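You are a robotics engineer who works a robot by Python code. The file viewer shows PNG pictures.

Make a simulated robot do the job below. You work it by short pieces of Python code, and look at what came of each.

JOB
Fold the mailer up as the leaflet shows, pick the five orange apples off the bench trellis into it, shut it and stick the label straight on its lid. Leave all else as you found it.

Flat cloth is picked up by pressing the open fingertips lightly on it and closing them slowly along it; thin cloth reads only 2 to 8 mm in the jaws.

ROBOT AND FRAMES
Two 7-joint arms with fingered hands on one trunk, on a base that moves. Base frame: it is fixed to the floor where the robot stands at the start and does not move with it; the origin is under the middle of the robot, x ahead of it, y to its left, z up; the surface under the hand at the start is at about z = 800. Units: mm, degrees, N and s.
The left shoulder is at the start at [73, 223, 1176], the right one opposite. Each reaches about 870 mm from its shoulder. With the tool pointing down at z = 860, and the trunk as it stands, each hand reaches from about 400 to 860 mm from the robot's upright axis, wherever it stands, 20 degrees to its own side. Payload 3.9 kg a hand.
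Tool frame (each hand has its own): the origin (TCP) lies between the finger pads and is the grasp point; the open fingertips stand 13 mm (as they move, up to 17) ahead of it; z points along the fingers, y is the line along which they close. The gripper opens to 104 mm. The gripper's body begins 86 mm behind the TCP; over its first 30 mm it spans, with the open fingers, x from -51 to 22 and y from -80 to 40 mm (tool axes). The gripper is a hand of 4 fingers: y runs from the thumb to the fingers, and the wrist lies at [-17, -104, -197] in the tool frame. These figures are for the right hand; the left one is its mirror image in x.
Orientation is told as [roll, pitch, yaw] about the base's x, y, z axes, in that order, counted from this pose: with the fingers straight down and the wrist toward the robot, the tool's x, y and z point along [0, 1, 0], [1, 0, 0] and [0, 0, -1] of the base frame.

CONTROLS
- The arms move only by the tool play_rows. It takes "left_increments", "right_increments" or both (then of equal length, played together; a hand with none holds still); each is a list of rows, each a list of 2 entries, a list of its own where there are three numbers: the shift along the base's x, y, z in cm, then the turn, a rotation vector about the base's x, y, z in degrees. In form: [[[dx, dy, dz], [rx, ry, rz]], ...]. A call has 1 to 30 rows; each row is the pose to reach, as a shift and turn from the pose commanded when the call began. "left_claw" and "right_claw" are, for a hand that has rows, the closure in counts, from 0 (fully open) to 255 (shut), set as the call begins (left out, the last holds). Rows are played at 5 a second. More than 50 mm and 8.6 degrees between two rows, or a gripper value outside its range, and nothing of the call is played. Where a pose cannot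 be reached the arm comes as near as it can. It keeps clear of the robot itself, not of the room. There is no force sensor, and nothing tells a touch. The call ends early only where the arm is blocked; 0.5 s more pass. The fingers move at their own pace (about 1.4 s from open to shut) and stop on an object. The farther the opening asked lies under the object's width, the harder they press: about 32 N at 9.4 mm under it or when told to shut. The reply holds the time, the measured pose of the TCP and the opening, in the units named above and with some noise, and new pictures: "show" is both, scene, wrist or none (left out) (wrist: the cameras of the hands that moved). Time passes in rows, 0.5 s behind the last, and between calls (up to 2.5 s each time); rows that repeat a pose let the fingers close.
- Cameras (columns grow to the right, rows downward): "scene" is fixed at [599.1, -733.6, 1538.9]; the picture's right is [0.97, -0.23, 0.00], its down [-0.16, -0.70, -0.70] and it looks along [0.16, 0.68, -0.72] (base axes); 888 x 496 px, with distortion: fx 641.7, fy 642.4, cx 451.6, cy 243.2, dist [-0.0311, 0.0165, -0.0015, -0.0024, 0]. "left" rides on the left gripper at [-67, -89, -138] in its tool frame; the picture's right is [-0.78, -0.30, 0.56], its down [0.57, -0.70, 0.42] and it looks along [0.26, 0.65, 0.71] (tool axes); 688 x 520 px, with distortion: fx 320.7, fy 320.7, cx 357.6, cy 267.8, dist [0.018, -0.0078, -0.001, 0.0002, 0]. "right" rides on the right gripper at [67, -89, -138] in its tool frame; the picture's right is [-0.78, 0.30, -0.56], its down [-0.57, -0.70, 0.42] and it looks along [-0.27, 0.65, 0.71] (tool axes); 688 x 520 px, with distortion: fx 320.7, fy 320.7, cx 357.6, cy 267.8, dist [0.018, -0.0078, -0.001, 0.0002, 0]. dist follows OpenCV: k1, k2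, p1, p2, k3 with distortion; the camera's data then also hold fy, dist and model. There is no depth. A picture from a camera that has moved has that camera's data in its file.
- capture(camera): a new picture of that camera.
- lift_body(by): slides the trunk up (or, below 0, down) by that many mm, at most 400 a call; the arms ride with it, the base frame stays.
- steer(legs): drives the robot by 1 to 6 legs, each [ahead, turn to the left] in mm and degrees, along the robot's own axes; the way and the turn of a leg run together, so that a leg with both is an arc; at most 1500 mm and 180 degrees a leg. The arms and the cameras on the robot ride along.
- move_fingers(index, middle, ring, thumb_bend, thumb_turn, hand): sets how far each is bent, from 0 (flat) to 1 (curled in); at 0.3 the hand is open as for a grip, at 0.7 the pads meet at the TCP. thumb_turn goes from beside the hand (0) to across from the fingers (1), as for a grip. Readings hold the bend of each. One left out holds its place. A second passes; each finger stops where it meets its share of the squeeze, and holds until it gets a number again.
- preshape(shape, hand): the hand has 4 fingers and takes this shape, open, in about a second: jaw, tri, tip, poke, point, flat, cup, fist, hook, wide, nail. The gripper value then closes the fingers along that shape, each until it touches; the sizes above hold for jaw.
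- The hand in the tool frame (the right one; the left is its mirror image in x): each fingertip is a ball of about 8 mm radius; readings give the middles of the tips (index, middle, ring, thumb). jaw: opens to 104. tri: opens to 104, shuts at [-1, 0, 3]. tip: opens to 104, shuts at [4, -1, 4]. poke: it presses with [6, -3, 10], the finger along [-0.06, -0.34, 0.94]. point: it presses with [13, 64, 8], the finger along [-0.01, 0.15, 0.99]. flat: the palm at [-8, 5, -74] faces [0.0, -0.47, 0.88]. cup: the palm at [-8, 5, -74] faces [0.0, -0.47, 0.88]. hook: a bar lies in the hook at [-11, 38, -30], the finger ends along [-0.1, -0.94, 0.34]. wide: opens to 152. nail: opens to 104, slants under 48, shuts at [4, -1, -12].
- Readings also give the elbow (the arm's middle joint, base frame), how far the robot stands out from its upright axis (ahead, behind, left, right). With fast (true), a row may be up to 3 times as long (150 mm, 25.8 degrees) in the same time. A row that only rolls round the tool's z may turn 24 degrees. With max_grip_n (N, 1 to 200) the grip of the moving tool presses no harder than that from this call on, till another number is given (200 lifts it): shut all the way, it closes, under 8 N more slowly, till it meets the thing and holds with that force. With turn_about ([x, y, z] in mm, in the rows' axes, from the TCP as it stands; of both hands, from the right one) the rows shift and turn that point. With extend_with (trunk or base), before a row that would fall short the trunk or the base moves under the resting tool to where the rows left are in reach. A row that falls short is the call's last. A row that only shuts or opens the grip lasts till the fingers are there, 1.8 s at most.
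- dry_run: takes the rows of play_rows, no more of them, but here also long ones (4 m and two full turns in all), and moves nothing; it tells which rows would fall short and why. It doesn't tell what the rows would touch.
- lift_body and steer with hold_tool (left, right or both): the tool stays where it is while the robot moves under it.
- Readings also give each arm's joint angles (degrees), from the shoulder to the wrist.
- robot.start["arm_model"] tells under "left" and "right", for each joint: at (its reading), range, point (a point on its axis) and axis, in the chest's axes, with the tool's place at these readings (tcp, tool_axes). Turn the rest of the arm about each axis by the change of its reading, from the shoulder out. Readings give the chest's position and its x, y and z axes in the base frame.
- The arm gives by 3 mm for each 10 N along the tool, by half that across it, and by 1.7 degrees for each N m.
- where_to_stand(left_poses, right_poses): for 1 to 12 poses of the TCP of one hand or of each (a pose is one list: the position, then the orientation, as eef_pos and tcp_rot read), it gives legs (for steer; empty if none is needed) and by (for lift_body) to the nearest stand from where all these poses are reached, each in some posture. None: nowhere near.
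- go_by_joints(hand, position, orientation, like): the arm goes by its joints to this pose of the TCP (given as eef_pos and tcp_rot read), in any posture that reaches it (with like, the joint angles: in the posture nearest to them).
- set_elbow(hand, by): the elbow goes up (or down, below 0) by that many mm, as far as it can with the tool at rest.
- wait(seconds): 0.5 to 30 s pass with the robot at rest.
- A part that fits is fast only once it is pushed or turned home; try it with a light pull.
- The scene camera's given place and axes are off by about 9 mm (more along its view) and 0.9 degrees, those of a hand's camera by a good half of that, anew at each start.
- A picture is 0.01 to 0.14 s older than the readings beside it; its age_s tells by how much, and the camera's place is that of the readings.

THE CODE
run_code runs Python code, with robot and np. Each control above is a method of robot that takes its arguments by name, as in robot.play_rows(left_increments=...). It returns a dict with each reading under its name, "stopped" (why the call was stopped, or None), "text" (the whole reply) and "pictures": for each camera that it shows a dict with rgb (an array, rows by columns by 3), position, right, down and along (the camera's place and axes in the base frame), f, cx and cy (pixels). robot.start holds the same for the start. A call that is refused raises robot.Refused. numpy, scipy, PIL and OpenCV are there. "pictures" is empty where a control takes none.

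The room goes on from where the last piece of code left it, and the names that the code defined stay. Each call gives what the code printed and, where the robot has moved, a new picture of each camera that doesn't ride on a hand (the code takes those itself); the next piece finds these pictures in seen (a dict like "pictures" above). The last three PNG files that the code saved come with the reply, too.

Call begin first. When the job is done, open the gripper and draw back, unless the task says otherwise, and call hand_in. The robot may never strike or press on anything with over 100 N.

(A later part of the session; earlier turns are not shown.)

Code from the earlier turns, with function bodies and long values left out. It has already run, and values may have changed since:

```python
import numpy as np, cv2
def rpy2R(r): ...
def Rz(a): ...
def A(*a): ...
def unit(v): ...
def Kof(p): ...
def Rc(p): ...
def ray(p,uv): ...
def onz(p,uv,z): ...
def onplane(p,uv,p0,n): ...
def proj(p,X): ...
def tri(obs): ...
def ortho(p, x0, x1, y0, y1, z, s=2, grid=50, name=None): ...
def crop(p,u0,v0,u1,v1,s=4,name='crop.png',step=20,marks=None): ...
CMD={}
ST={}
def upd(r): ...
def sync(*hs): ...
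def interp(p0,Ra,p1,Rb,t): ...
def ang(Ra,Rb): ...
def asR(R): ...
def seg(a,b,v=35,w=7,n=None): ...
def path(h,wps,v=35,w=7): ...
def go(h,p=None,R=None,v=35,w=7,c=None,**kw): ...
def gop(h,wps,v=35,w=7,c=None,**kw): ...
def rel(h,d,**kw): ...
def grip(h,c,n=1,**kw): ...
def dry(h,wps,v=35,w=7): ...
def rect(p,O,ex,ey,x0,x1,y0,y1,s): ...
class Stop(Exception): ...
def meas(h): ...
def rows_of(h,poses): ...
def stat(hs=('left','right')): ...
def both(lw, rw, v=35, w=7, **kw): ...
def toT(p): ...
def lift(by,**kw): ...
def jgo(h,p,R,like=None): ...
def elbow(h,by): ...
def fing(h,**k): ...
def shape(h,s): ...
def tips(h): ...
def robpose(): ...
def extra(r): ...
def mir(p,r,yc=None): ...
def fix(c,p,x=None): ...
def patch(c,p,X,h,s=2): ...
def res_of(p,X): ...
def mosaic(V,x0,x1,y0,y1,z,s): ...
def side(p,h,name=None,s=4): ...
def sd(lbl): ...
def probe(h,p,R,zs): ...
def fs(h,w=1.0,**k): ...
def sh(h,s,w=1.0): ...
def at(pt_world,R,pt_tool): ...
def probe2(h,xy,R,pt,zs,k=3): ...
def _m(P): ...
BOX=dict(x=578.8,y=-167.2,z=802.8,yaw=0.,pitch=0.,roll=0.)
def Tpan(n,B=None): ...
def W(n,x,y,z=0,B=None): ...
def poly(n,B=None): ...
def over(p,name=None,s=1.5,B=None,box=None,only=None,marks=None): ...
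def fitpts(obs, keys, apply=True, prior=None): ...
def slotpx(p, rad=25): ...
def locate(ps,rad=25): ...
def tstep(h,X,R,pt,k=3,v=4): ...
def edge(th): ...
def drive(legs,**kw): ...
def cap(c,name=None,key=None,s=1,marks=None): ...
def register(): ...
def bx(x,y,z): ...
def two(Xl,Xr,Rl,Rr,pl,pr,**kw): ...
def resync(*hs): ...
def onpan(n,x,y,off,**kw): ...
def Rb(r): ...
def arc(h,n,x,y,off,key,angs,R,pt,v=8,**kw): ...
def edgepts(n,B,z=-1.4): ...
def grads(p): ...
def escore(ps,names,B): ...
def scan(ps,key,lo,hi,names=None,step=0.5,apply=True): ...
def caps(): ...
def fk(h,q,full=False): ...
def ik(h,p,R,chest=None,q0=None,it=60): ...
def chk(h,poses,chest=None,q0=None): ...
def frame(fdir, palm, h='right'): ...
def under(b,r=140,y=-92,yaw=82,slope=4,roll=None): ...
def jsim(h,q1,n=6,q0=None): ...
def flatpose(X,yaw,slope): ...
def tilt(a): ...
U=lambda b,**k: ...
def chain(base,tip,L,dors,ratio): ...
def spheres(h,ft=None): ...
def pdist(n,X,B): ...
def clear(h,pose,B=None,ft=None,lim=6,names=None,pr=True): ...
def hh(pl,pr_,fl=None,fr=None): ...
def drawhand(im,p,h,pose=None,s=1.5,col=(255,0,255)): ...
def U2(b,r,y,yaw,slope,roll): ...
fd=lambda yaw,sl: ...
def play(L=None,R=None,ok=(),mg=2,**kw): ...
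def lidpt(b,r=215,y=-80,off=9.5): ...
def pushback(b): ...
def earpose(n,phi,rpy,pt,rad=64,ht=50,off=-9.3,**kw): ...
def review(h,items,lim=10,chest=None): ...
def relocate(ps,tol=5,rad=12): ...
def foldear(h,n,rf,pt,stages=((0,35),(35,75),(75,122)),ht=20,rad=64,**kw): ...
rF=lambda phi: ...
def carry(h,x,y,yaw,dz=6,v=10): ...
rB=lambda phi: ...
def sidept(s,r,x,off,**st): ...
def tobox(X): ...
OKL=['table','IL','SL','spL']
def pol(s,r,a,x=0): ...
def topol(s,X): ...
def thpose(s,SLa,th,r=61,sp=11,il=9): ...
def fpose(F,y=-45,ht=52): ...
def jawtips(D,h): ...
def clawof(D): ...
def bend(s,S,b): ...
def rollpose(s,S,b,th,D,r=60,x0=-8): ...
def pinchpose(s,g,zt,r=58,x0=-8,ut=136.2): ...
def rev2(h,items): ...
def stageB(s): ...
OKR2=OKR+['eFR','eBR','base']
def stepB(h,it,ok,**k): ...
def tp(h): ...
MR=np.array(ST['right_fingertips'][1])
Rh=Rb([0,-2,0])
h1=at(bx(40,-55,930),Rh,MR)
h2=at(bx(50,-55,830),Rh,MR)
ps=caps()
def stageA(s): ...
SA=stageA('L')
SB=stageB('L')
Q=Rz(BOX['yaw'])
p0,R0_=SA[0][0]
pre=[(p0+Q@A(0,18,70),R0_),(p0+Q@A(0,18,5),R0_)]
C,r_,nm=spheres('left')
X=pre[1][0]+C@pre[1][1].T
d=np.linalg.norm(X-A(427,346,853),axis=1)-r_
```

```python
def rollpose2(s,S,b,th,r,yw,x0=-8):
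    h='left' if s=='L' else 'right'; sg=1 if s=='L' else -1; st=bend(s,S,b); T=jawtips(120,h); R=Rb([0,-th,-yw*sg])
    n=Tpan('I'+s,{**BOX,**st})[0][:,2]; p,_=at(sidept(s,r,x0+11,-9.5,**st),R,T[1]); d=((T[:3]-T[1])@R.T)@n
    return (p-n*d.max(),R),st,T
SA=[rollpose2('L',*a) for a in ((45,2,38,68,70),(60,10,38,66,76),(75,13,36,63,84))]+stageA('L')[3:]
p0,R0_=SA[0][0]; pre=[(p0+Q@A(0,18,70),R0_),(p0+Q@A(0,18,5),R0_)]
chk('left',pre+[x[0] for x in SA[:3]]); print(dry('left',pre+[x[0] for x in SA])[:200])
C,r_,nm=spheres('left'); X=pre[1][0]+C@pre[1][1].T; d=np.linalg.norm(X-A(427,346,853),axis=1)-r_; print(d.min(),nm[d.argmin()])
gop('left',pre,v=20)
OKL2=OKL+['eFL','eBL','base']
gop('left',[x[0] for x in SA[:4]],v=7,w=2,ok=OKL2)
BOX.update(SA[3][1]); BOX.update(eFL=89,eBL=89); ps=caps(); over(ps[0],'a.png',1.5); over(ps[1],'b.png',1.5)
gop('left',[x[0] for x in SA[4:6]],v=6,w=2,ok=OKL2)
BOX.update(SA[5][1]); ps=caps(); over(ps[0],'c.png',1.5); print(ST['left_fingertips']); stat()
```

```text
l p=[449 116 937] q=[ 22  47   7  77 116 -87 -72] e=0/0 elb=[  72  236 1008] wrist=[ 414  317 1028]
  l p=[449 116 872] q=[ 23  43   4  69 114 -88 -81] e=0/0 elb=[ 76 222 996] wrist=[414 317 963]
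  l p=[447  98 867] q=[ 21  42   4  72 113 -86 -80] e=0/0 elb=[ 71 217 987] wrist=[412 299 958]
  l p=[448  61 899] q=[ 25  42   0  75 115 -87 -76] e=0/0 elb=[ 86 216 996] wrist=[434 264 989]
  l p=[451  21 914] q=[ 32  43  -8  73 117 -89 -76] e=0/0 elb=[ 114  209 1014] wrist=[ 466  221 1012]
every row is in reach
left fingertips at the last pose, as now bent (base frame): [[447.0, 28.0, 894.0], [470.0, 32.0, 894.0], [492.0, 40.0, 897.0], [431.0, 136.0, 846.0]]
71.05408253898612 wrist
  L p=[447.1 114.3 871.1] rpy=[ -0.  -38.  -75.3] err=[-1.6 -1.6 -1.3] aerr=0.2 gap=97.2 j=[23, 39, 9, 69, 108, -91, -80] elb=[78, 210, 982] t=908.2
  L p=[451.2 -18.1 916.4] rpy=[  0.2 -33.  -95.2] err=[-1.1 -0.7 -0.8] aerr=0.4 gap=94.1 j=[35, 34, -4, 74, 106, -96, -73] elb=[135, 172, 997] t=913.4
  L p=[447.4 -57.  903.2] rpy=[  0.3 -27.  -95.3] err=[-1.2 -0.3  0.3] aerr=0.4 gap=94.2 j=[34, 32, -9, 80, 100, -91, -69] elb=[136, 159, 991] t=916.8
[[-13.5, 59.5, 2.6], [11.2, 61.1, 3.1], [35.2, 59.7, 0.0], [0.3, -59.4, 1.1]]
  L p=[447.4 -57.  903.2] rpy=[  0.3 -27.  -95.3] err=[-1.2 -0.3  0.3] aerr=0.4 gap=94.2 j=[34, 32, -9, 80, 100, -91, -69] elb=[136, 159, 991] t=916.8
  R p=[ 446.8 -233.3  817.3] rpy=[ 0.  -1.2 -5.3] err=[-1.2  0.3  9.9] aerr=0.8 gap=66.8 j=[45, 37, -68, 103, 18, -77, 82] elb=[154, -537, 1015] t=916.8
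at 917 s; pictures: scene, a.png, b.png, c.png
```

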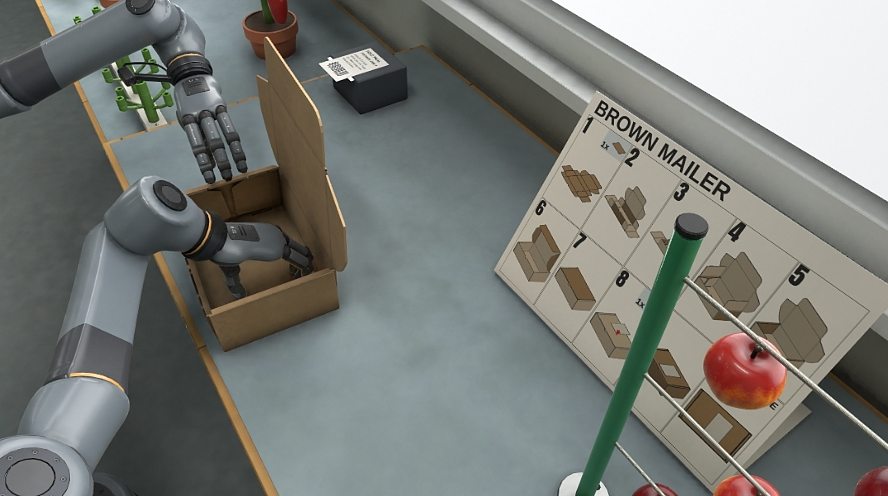

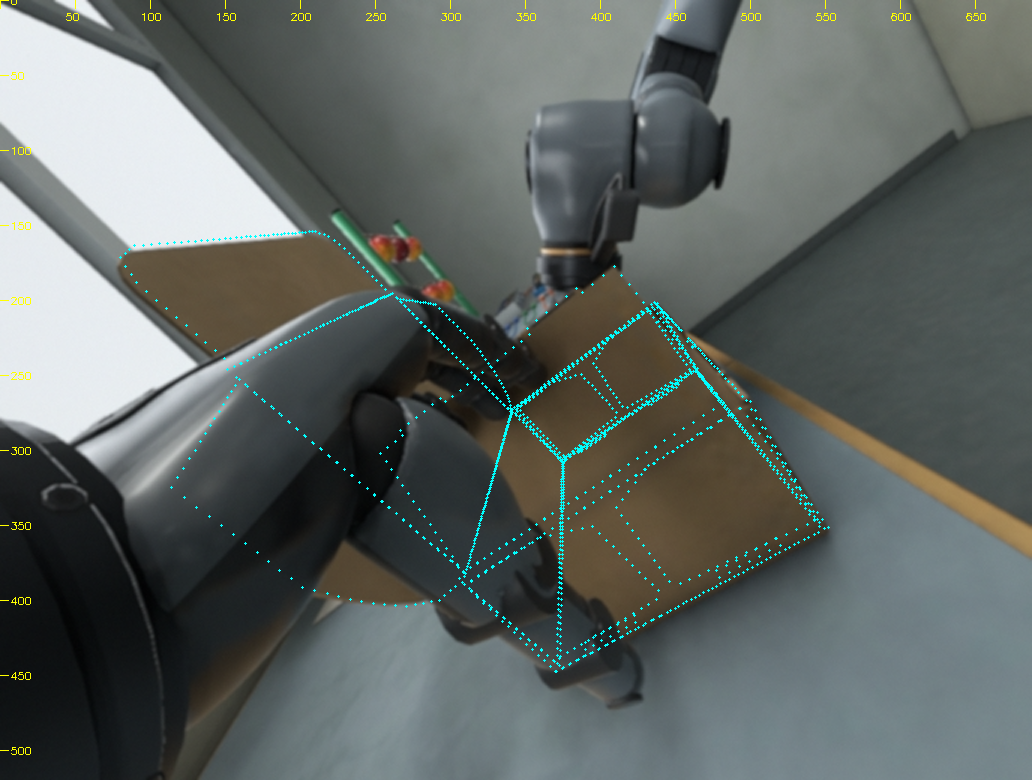

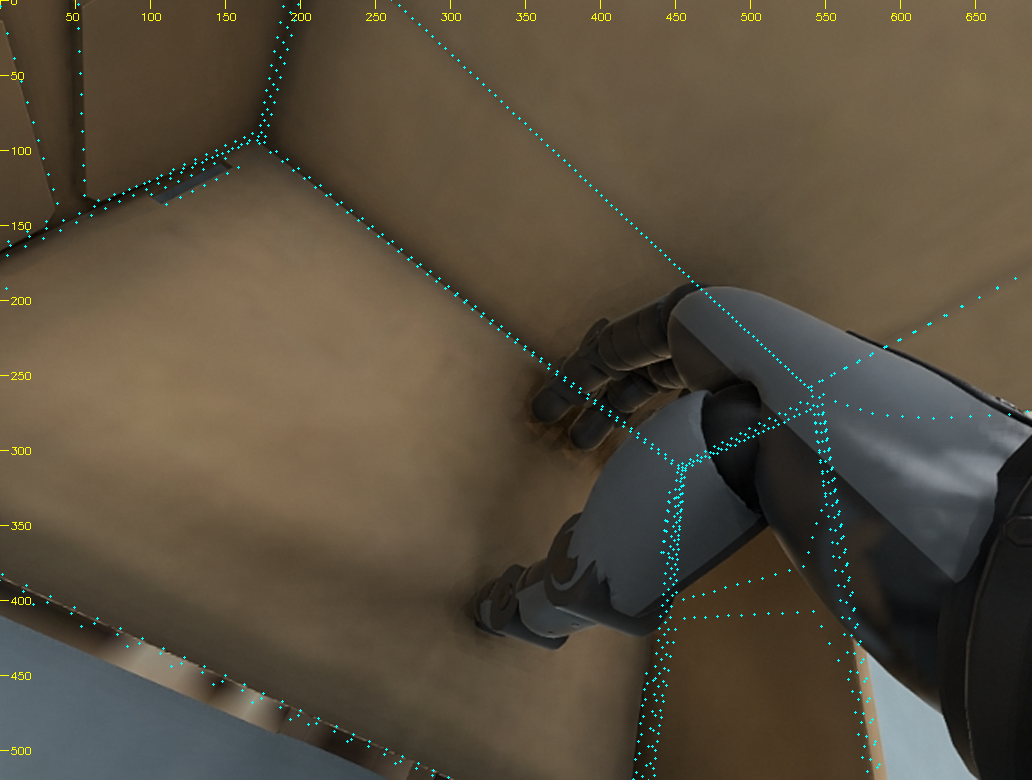

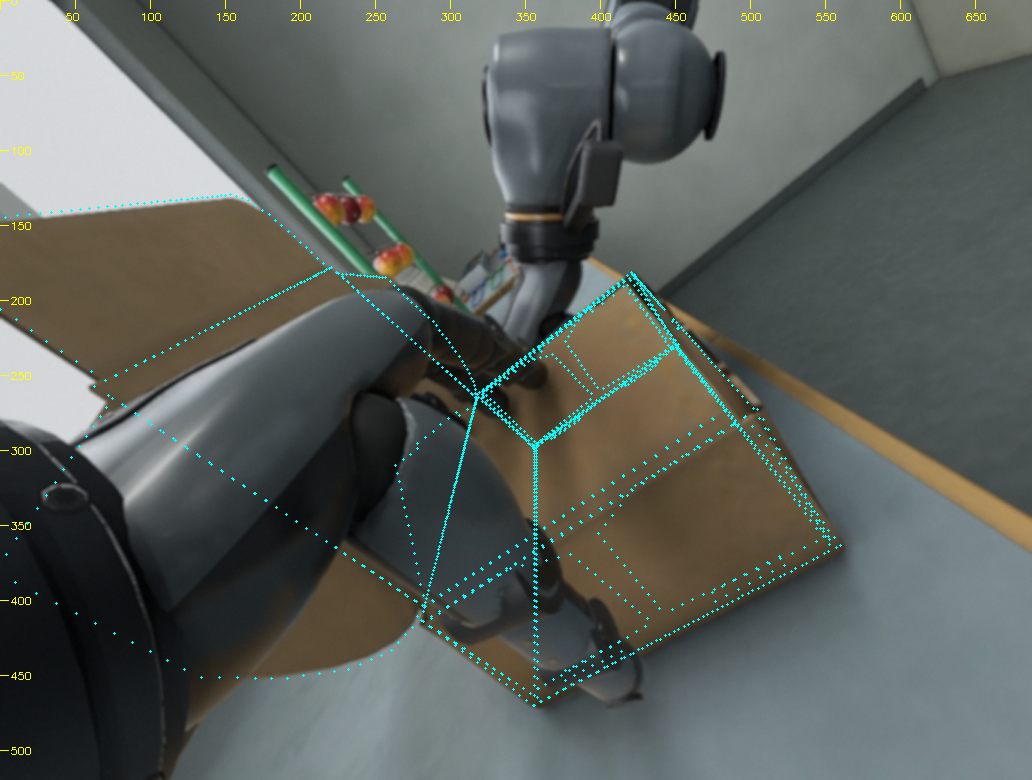

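```python
gop('left',[x[0] for x in SA[6:8]],v=6,w=2,ok=OKL2)
BOX.update(SA[7][1])
for D,th in ((112,25),(104,26),(97,27),(90,28)):
    go('left',*rollpose('L',91,88,th,D,r=59)[0],v=6,ok=OKL2,quiet=True,c=clawof(D))
for it in SB[:3]: stepB('left',it,OKL2)
ps=caps(); over(ps[1],'a.png',1.5)
for it in SB[3:9]: stepB('left',it,OKL2)
ps=caps(); crop(ps[0],200,150,620,500,2.5,'b.png',None); over(ps[1],'c.png',1.5)
```

```text
L p=[446.6 -71.5 872.2] rpy=[  0.1 -25.3 -95.4] err=[-0.5  1.3 -0.2] aerr=0.3 gap=94.0 j=[33, 30, -12, 79, 97, -89, -71] elb=[134, 153, 983] t=920.9
83 err [ 0.2  3.  -1. ] gap 60.1 mid [  3.4  68.7 891.8] thumb [ -8.7 134.9 855.2]
80 err [-0.   2.9  1.4] gap 54.9 mid [  2.4  69.  876.4] thumb [ -8.6 135.  851.1]
75 err [ 0.4 -1.5  0.7] gap 58.2 mid [  3.9  62.6 864.4] thumb [ -7.8 136.5 842.2]
70 err [-0.1 -0.1  1.1] gap 50.2 mid [  3.2  70.2 854.3] thumb [ -8.2 134.2 839.4]
65 err [ 0.  -0.8  0. ] gap 48.5 mid [  3.1  70.8 846.4] thumb [ -7.9 136.  834.8]
60 err [ 0.8 -0.5 -0.1] gap 44.2 mid [  2.9  76.2 841.5] thumb [ -7.2 134.6 830.8]
54 err [-0.7  0.8 -0.2] gap 35.7 mid [  2.4  85.8 834.9] thumb [ -8.6 133.6 831.8]
48 err [ 1.1 -0.1  1.6] gap 31.1 mid [  4.1  89.5 831.8] thumb [ -7.3 133.7 829.5]
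43 err [-1.1  0.7  1.9] gap 27.4 mid [  1.9  95.3 829.9] thumb [ -7.  133.4 828.5]
at 932 s; pictures: scene, a.png, b.png, c.png
```

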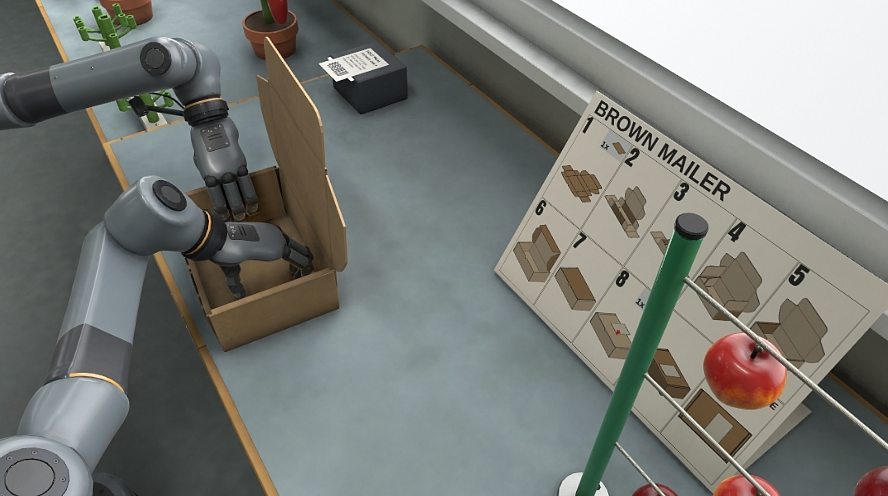

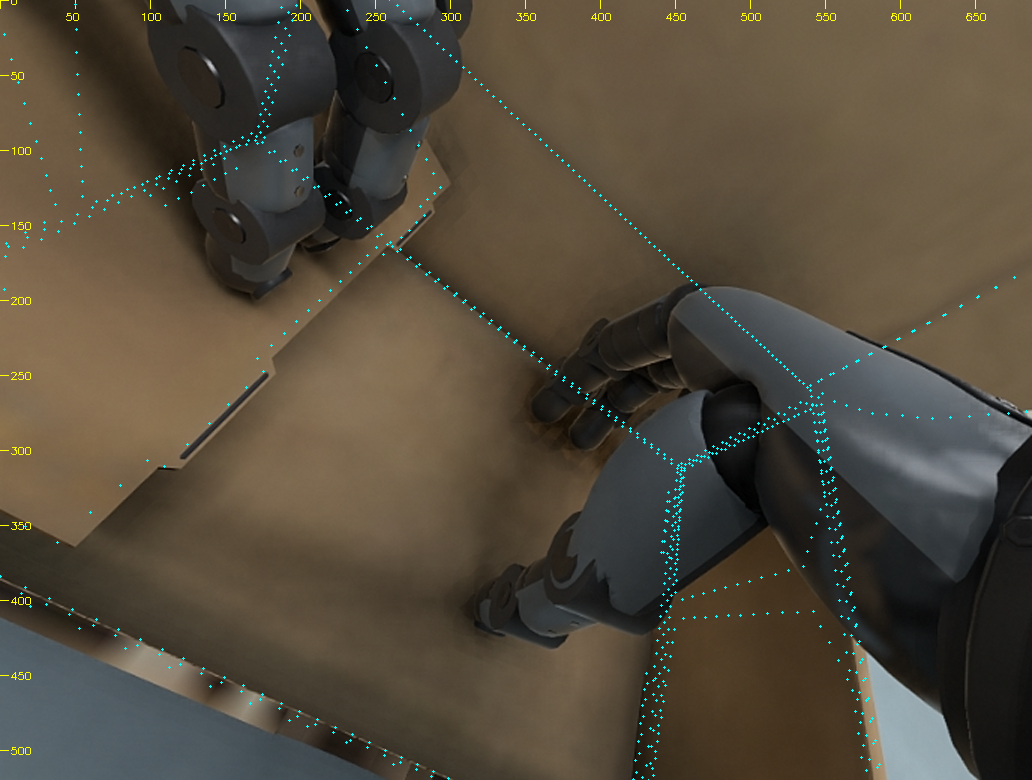

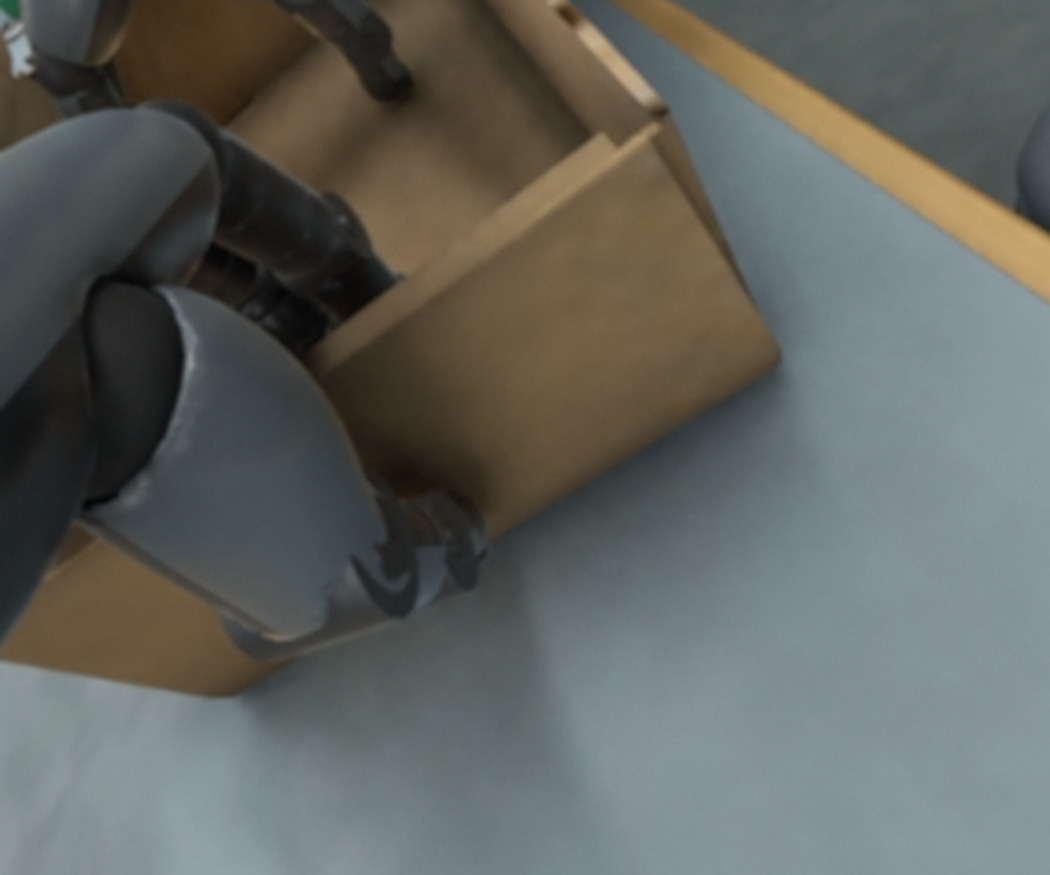

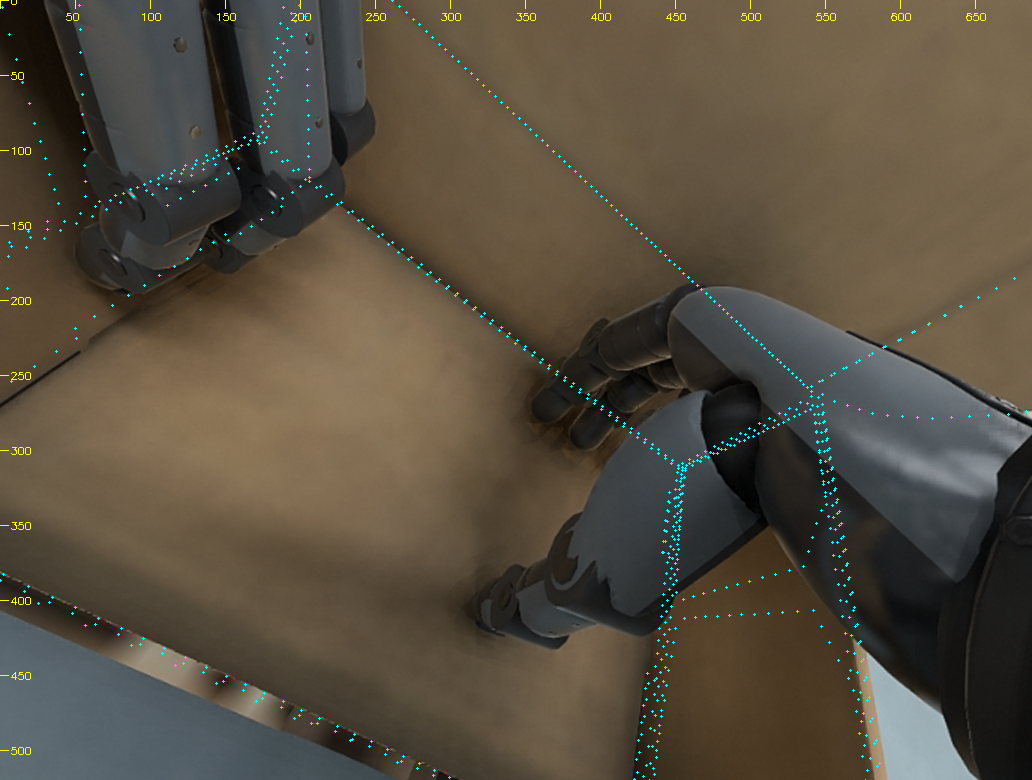

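```python
for g,zt in ((79,827),(85,828),(90,828)): stepB('left',pinchpose('L',g,zt,r=53,ut=135.5),OKL2)
grip('left',255,n=4,max_grip_n=45,ok='all',quiet=True); tp('left')
if ST['left_finger_gap']>12:
    rel('left',[0,0,2],v=2,ok='all',quiet=True); grip('left',255,n=4,max_grip_n=50,ok='all',quiet=True); tp('left')
if ST['left_finger_gap']<12:
    rel('left',[0,0,-5],v=2,ok='all',quiet=True); tp('left')
    rel('left',[0,0,2],v=2,ok='all',quiet=True)
    grip('left',205,n=3,max_grip_n=200,ok='all',quiet=True); grip('left',150,n=3,ok='all',quiet=True); tp('left')
ps=caps(); crop(ps[0],200,150,620,500,2.5,'b.png',None); over(ps[1],'c.png',1.5)
```

```text
36 err [-0.6 -0.2 -0.5] gap 22.8 mid [  2.2  98.1 830.7] thumb [ -7.4 134.7 827.4]
30 err [ 0.1 -2.3  0.1] gap 19.4 mid [  3.3  99.9 829.2] thumb [ -6.5 135.2 828.7]
26 err [-0.  -3.6  1.4] gap 18.6 mid [  3.1 102.9 830.8] thumb [ -6.3 133.8 830.2]
gap 12.4 [-16.7 112.  827.7] [  1.7 111.5 829. ] [ 21.8 110.4 831.1] [ -7.1 130.5 829.3] err [-0.4  0.8 -0.5]
gap 10.6 [-15.6 112.4 827. ] [  3.1 112.6 828.6] [ 21.3 111.1 831.2] [ -6.9 132.4 829.9] err [ 0.2  1.1 -2.2]
gap 10.6 [-15.6 112.8 828.2] [  3.2 112.4 828.3] [ 21.4 110.8 831. ] [ -6.8 132.1 829.5] err [0.2 0.9 2.4]
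gap 42.7 [-17.   92.6 824.5] [  2.9  93.3 824.8] [ 24.   91.5 828.4] [ -8.2 152.  826.3] err [-0.2 -0.3 -1.1]
at 941 s; pictures: scene, b.png, c.png
```

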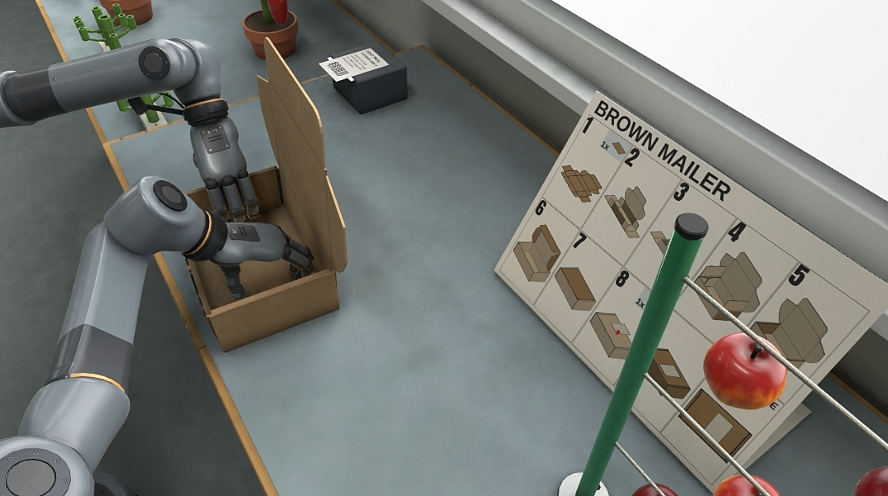

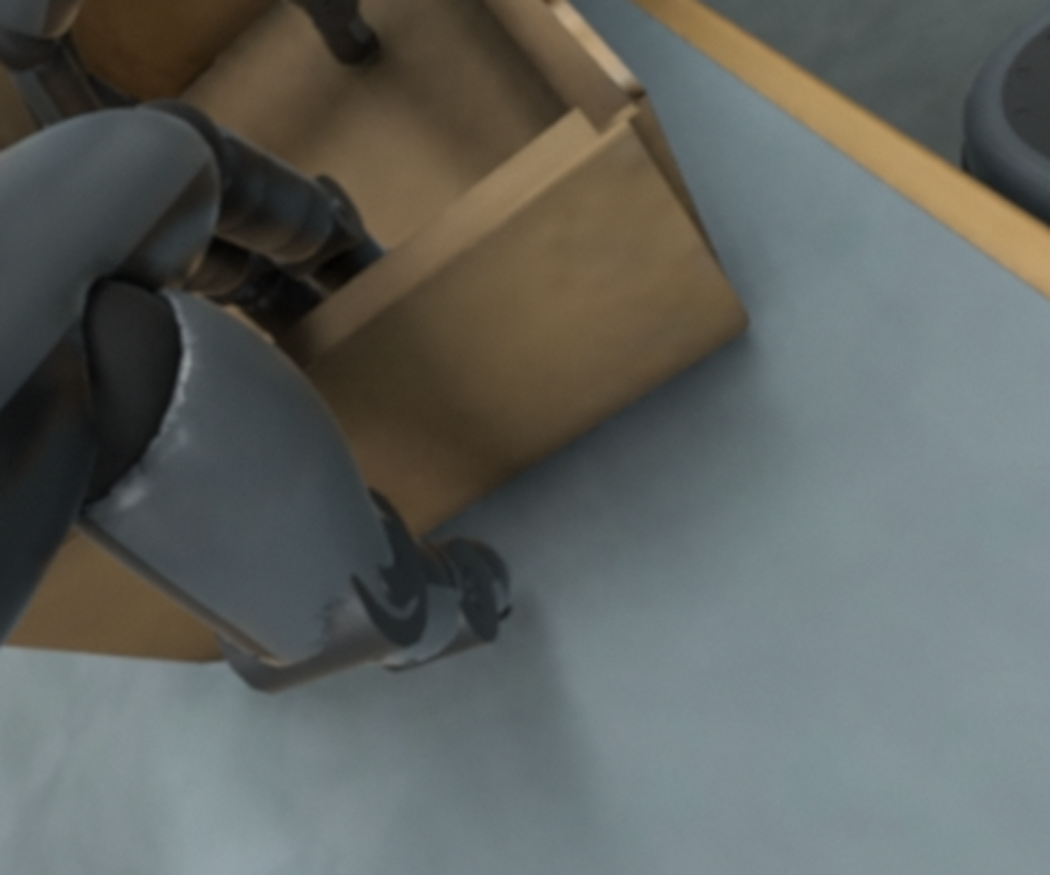

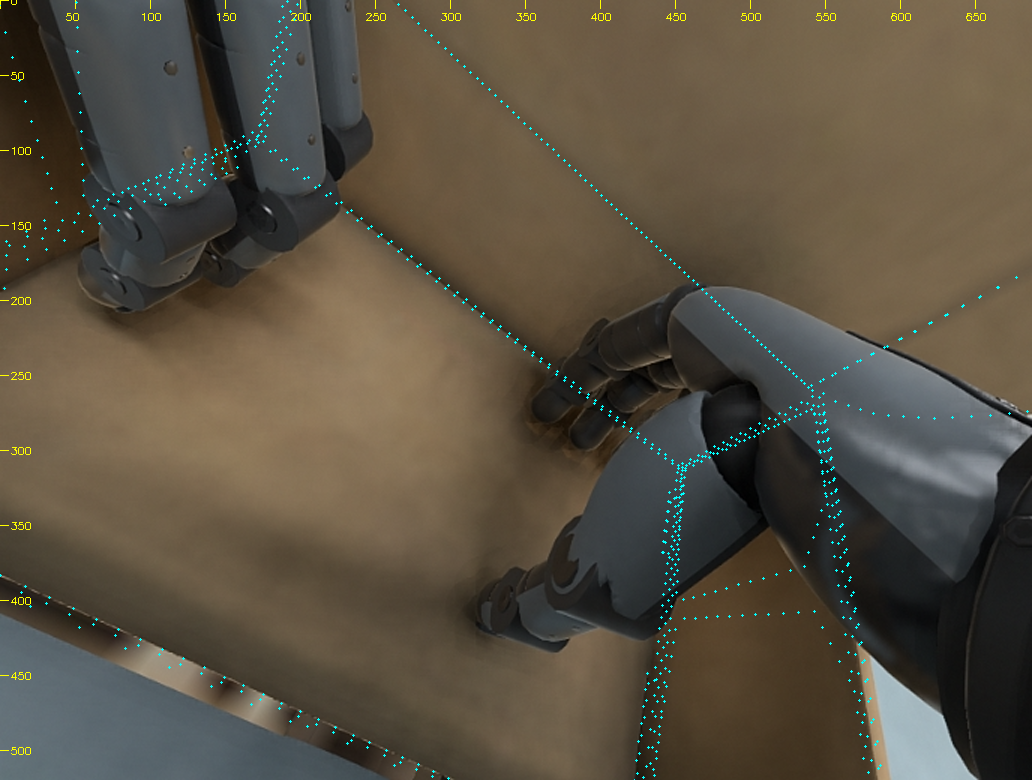

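```python
BOX.update(SL=90,spL=90,IL=90,eFL=90,eBL=90)
rel('left',[0,0,100],v=15,ok=OKL2,quiet=True)
rel('left',Rz(BOX['yaw'])@A(-10,70,50),v=25)
rel('right',[0,0,12],v=3,ok='all',quiet=True)
rel('right',Rz(BOX['yaw'])@A(-15,30,70),v=20,ok=['base'])
ps=caps(); scan(ps,'B',78,95,names=['lid','tuck','wL','wR']); scan(ps,'F',78,95,names=['F'])
over(ps[0],'a.png',1.5); crop(ps[1],0,0,350,400,3,'b.png',None); crop(ps[2],150,100,380,380,4,'c.png',None)
```

```text
L p=[444.1   2.9 981.5] rpy=[  0.2   0.7 -95.5] err=[-0.3 -1.3  1.6] aerr=0.3 gap=42.7 j=[43, 43, -15, 93, 90, -102, -54] elb=[156, 194, 1048] t=944.1
  R p=[ 434.7 -202.6  888.8] rpy=[-0.1 -2.1 -5.5] err=[-1.2 -0.4 -0.6] aerr=0.2 gap=68.4 j=[50, 35, -64, 110, 21, -88, 82] elb=[174, -522, 1036] t=946.5
scan B 86.5 peak/median 2.3
scan F 85.0 peak/median 1.4
at 947 s; pictures: scene, a.png, b.png, c.png
```

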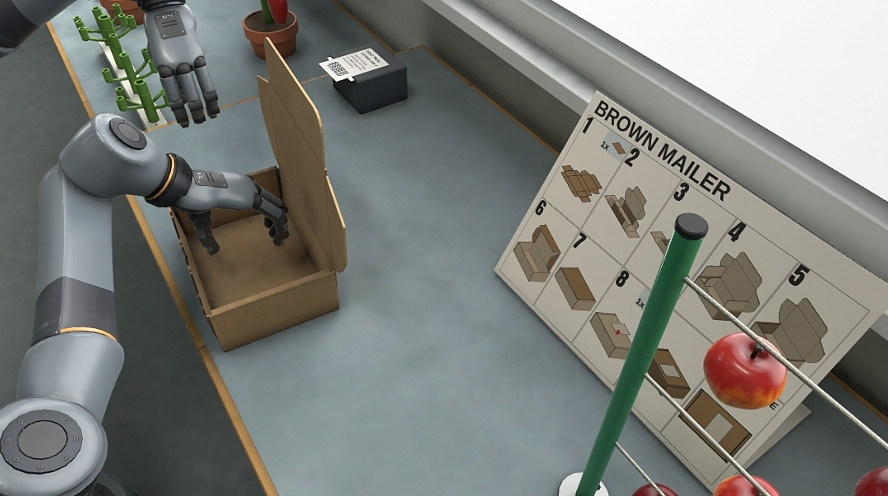

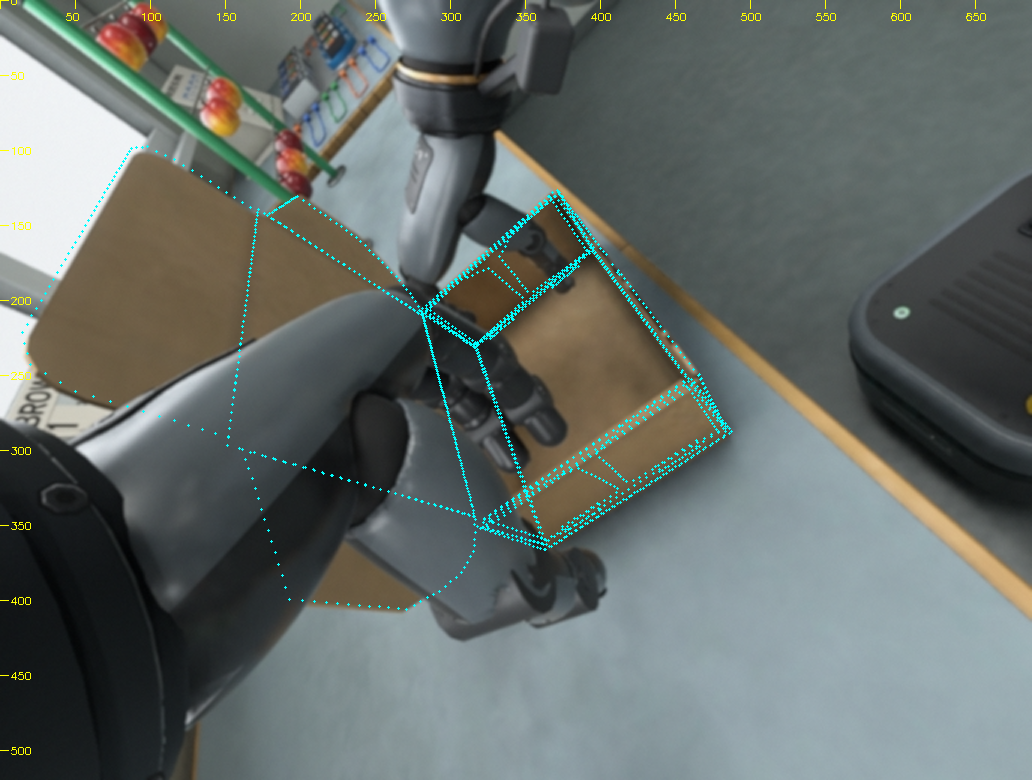

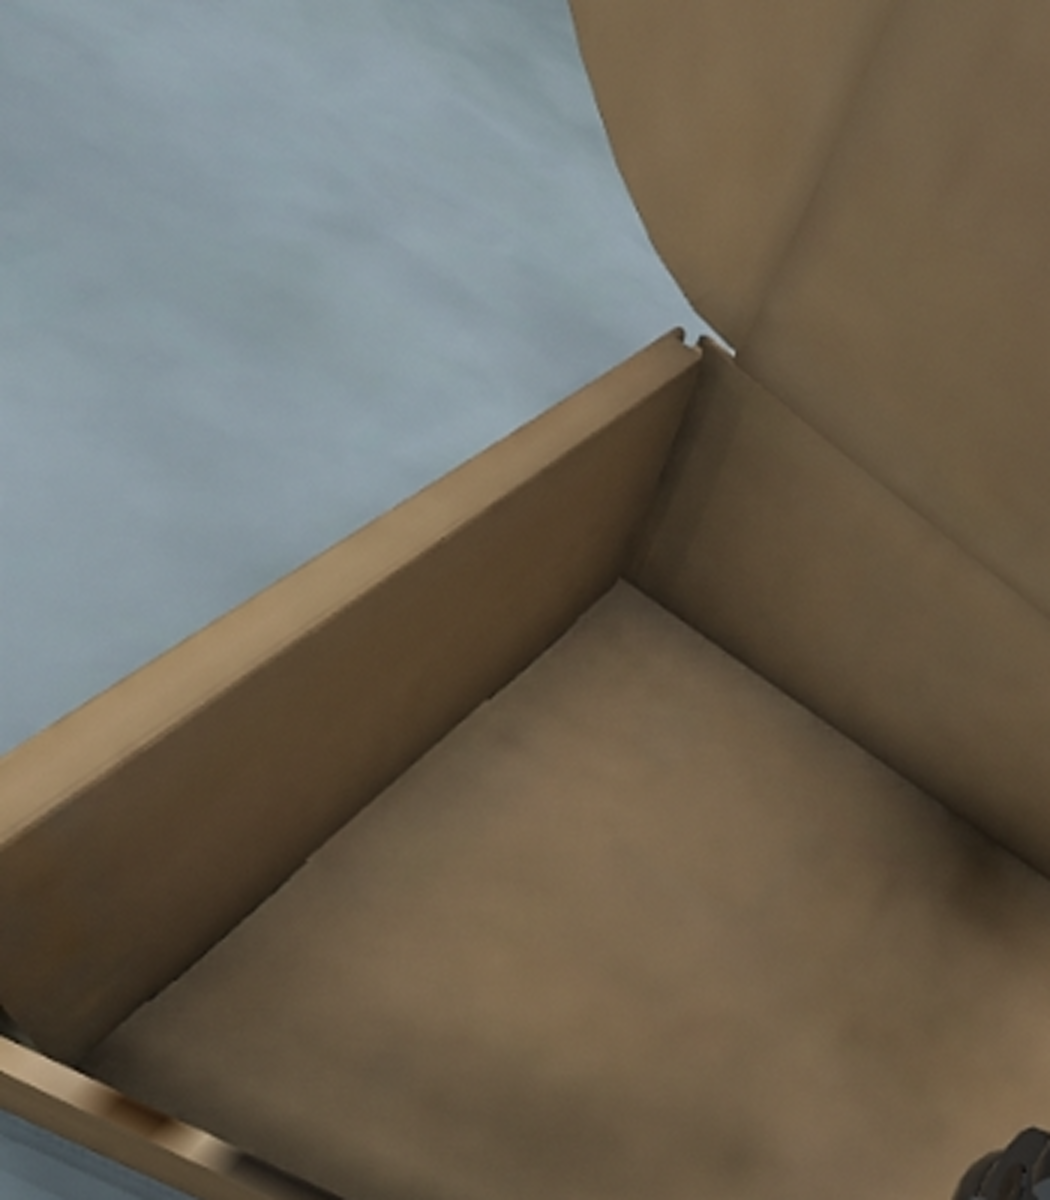

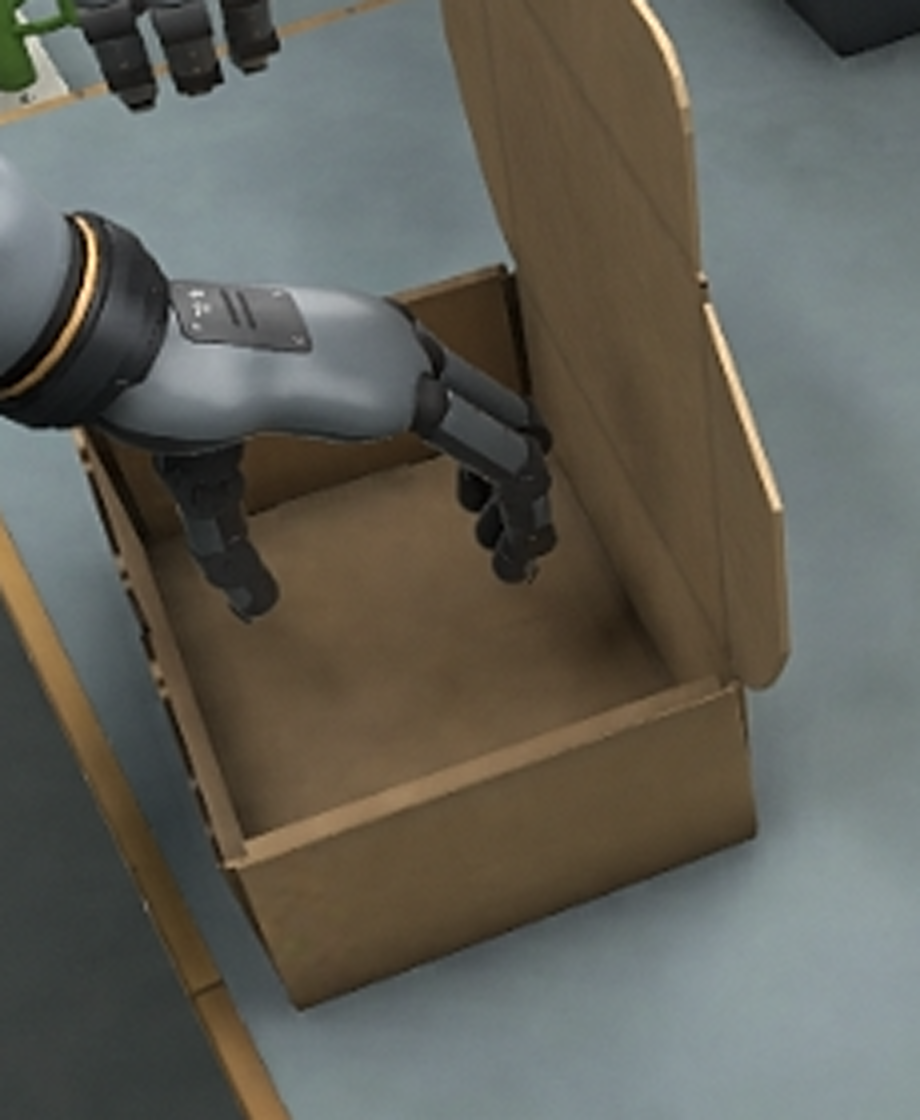

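```python
rel('right',[-15,0,70],v=25,quiet=True)
gop('left',[(A(380,40,1020),Rb([0,-10,-50])),(A(310,20,1040),rpy2R([0,-25,-10]))],v=30)
gop('right',[(A(340,-330,1000),rpy2R([0,-15,-10])),(A(290,-470,1040),rpy2R([0,-25,-25]))],v=30)
ps=caps(); print(ps[1]['position'],ps[1]['along'],ps[0]['along'])
crop(ps[1],0,0,688,520,1.5,'a.png',50); crop(ps[0],0,0,688,520,1.5,'b.png',50); print(robpose(),ST['text'][-500:])
```

```text
DRY: ['left hand would fall short: row 11, 12, 13 (row 11: joint 1, 4 at its end (1 is at the shoulder); short by 12.0 mm and 7.0 degrees; another posture of the arm reaches the last pose; with extend_with the robot looks for a place from which the rows are in reach)'] of 13
Traceback (most recent call last):
  File "code134", line 2, in <module>
    gop('left',[(A(380,40,1020),Rb([0,-10,-50])),(A(310,20,1040),rpy2R([0,-25,-10]))],v=30)
    ~~~^^^^^^^^^^^^^^^^^^^^^^^^^^^^^^^^^^^^^^^^^^^^^^^^^^^^^^^^^^^^^^^^^^^^^^^^^^^^^^^^^^^^
  File "code79", line 18, in play
    return _play2(L=L,R=R,**kw)
  File "code75", line 8, in play
    if 'short' in r['text']: print('DRY:',[l for l in r['text'].split('\n') if 'short' in l],'of',len(idx)); raise Stop()
                                                                                                             ^^^^^^^^^^^^
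Stop
at 948 s; pictures: scene
```

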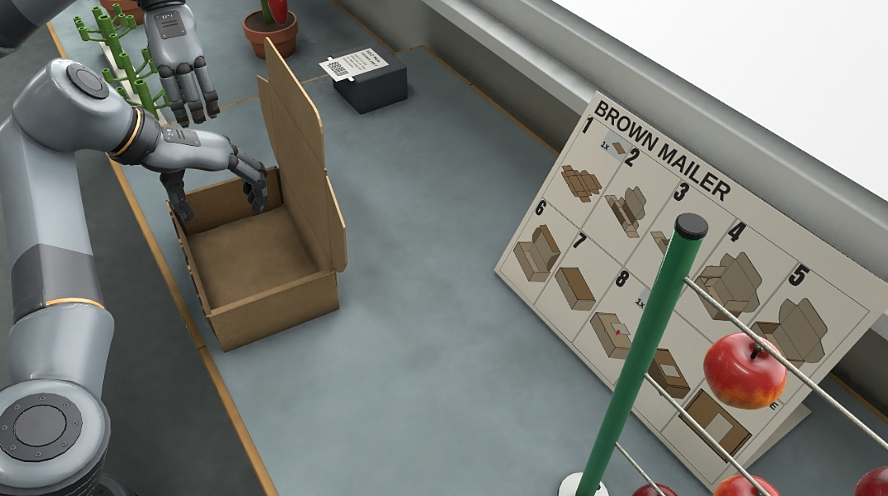

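```python
lift(100)
L1=(A(270,-20,1020),rpy2R([0,-25,-45])); R1=(A(330,-520,1050),rpy2R([0,-25,-15]))
chk('left',[L1]); chk('right',[R1])
gop('left',[(A(380,10,1070),rpy2R([0,-10,-65])),L1],v=30)
gop('right',[R1],v=30)
ps=caps(); print(ps[1]['position'],ps[1]['along'],ps[0]['along'])
crop(ps[1],0,0,688,520,1.5,'a.png',50); crop(ps[0],0,0,688,520,1.5,'b.png',50); print(robpose(),ST['text'][-500:])
```

```text
l p=[ 270  -20 1020] q=[-29  31   2 143  57 -59 -23] e=74/9 elb=[-179  177 1045] wrist=[ 166  144 1107]
  r p=[ 330 -520 1050] q=[  3 120 -44 143 -13 -52 130] e=16/2 elb=[ -49 -673 1398] wrist=[ 160 -499 1183]
  L p=[ 266.4  -21.6 1020.5] rpy=[ -0.2 -25.  -44.8] err=[-3.6 -1.6  0.5] aerr=0.2 gap=42.7 j=[-37, 88, -6, 144, 6, -6, 52] elb=[-104, 324, 1270] t=953.4
  R p=[ 329.  -519.6 1050.3] rpy=[  0.1 -24.8 -14.8] err=[-1.   0.4  0.3] aerr=0.3 gap=68.4 j=[-27, 60, -6, 144, -6, -59, 69] elb=[-147, -658, 1143] t=956.1
[ 206.3 -414.2 1140.5] [ 0.8 -0.5 -0.4] [ 0.8 -0.4 -0.4]
(array([-131.9, -187.8, 1276. ]), np.float64(-0.7442924174093122)) taken
at 956 s; pictures: scene, a.png, b.png
```

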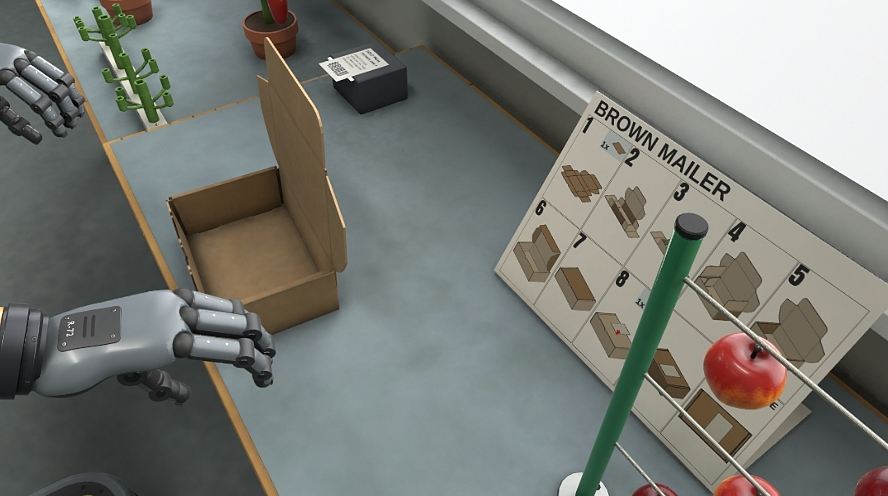

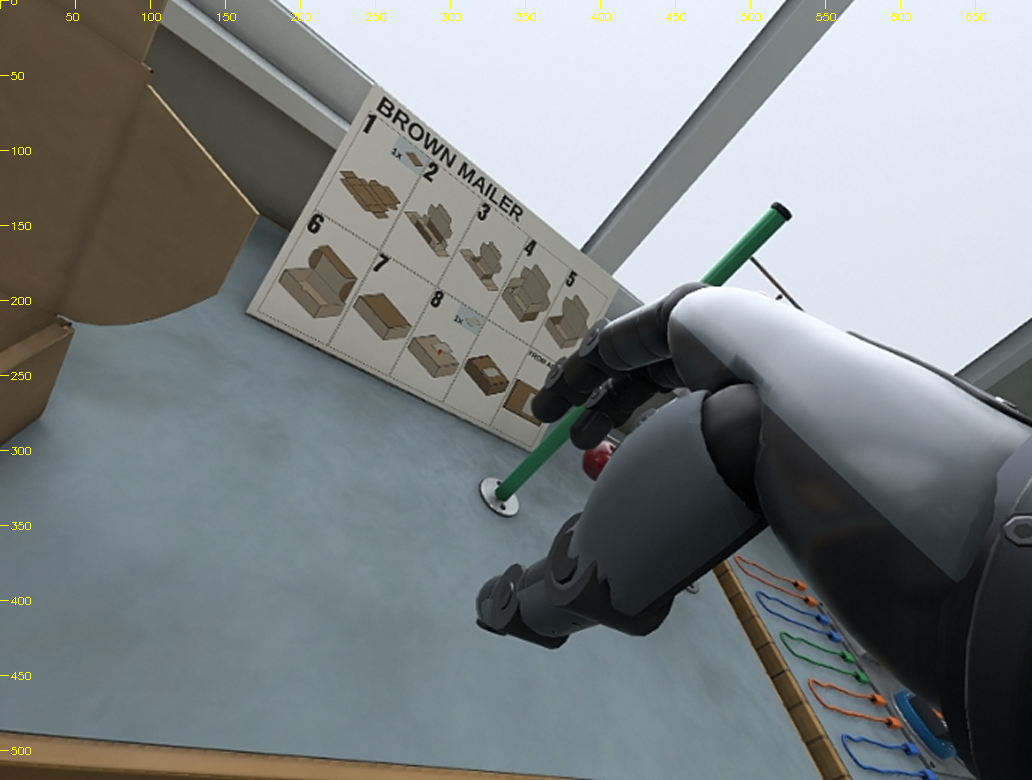

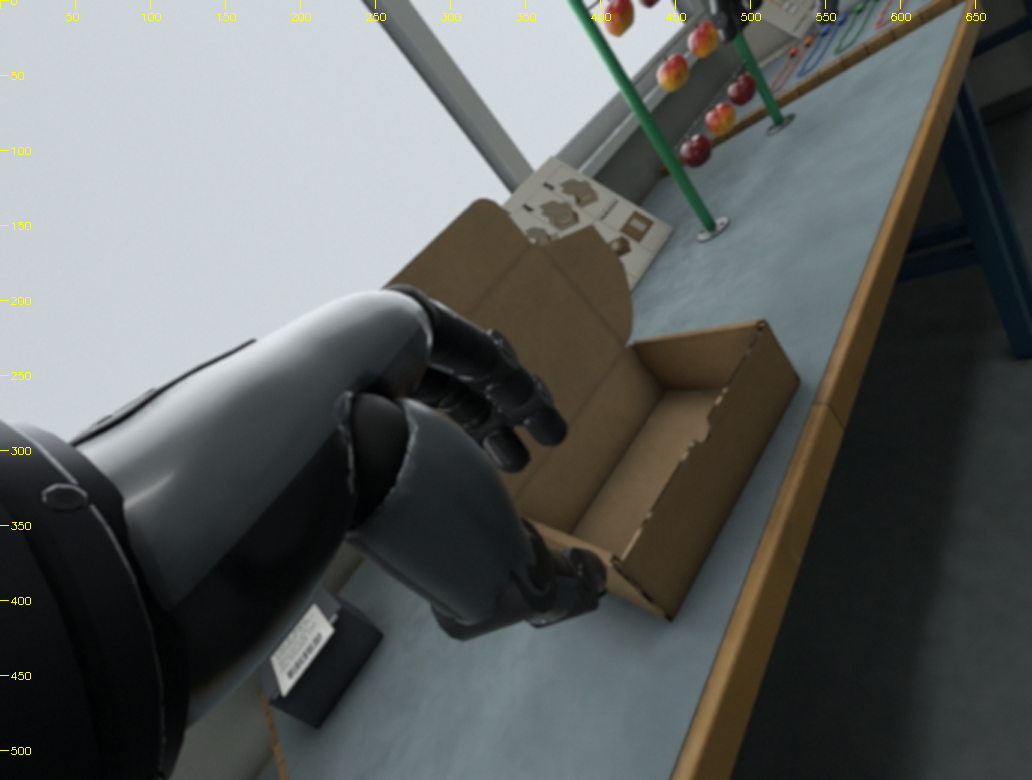

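```python
drive([[0,-89.3],[520,0],[0,90]])
go('right',CMD['right'][0]+A(40,60,0),rpy2R([0,-30,0]),v=25)
ps=caps(); stat()
crop(ps[1],0,0,688,520,1.5,'a.png',50); crop(ps[0],0,0,688,520,1.5,'b.png',50)
```

```text
robot (array([-146.4, -705.1, 1276.9]), np.float64(-1.748046277287333))
  R p=[ 350.9 -985.9 1050.8] rpy=[ -0.4 -30.    0.4] err=[0.9 0.7 0.7] aerr=0.4 gap=68.4 j=[-18, 62, -14, 139, -7, -46, 64] elb=[-136, -1176, 1133] t=967.8
  L p=[ 257.5 -546.1 1023. ] rpy=[ -0.2 -25.  -45.8] err=[ 0.1  0.1 -0.1] aerr=0.0 gap=42.7 j=[-37, 88, -6, 144, 6, -6, 52] elb=[-109, -196, 1267] t=967.8
  R p=[ 350.9 -985.9 1050.8] rpy=[ -0.4 -30.    0.4] err=[0.9 0.7 0.7] aerr=0.4 gap=68.4 j=[-18, 62, -14, 139, -7, -46, 64] elb=[-136, -1176, 1133] t=967.8
at 968 s; pictures: scene, a.png, b.png
```

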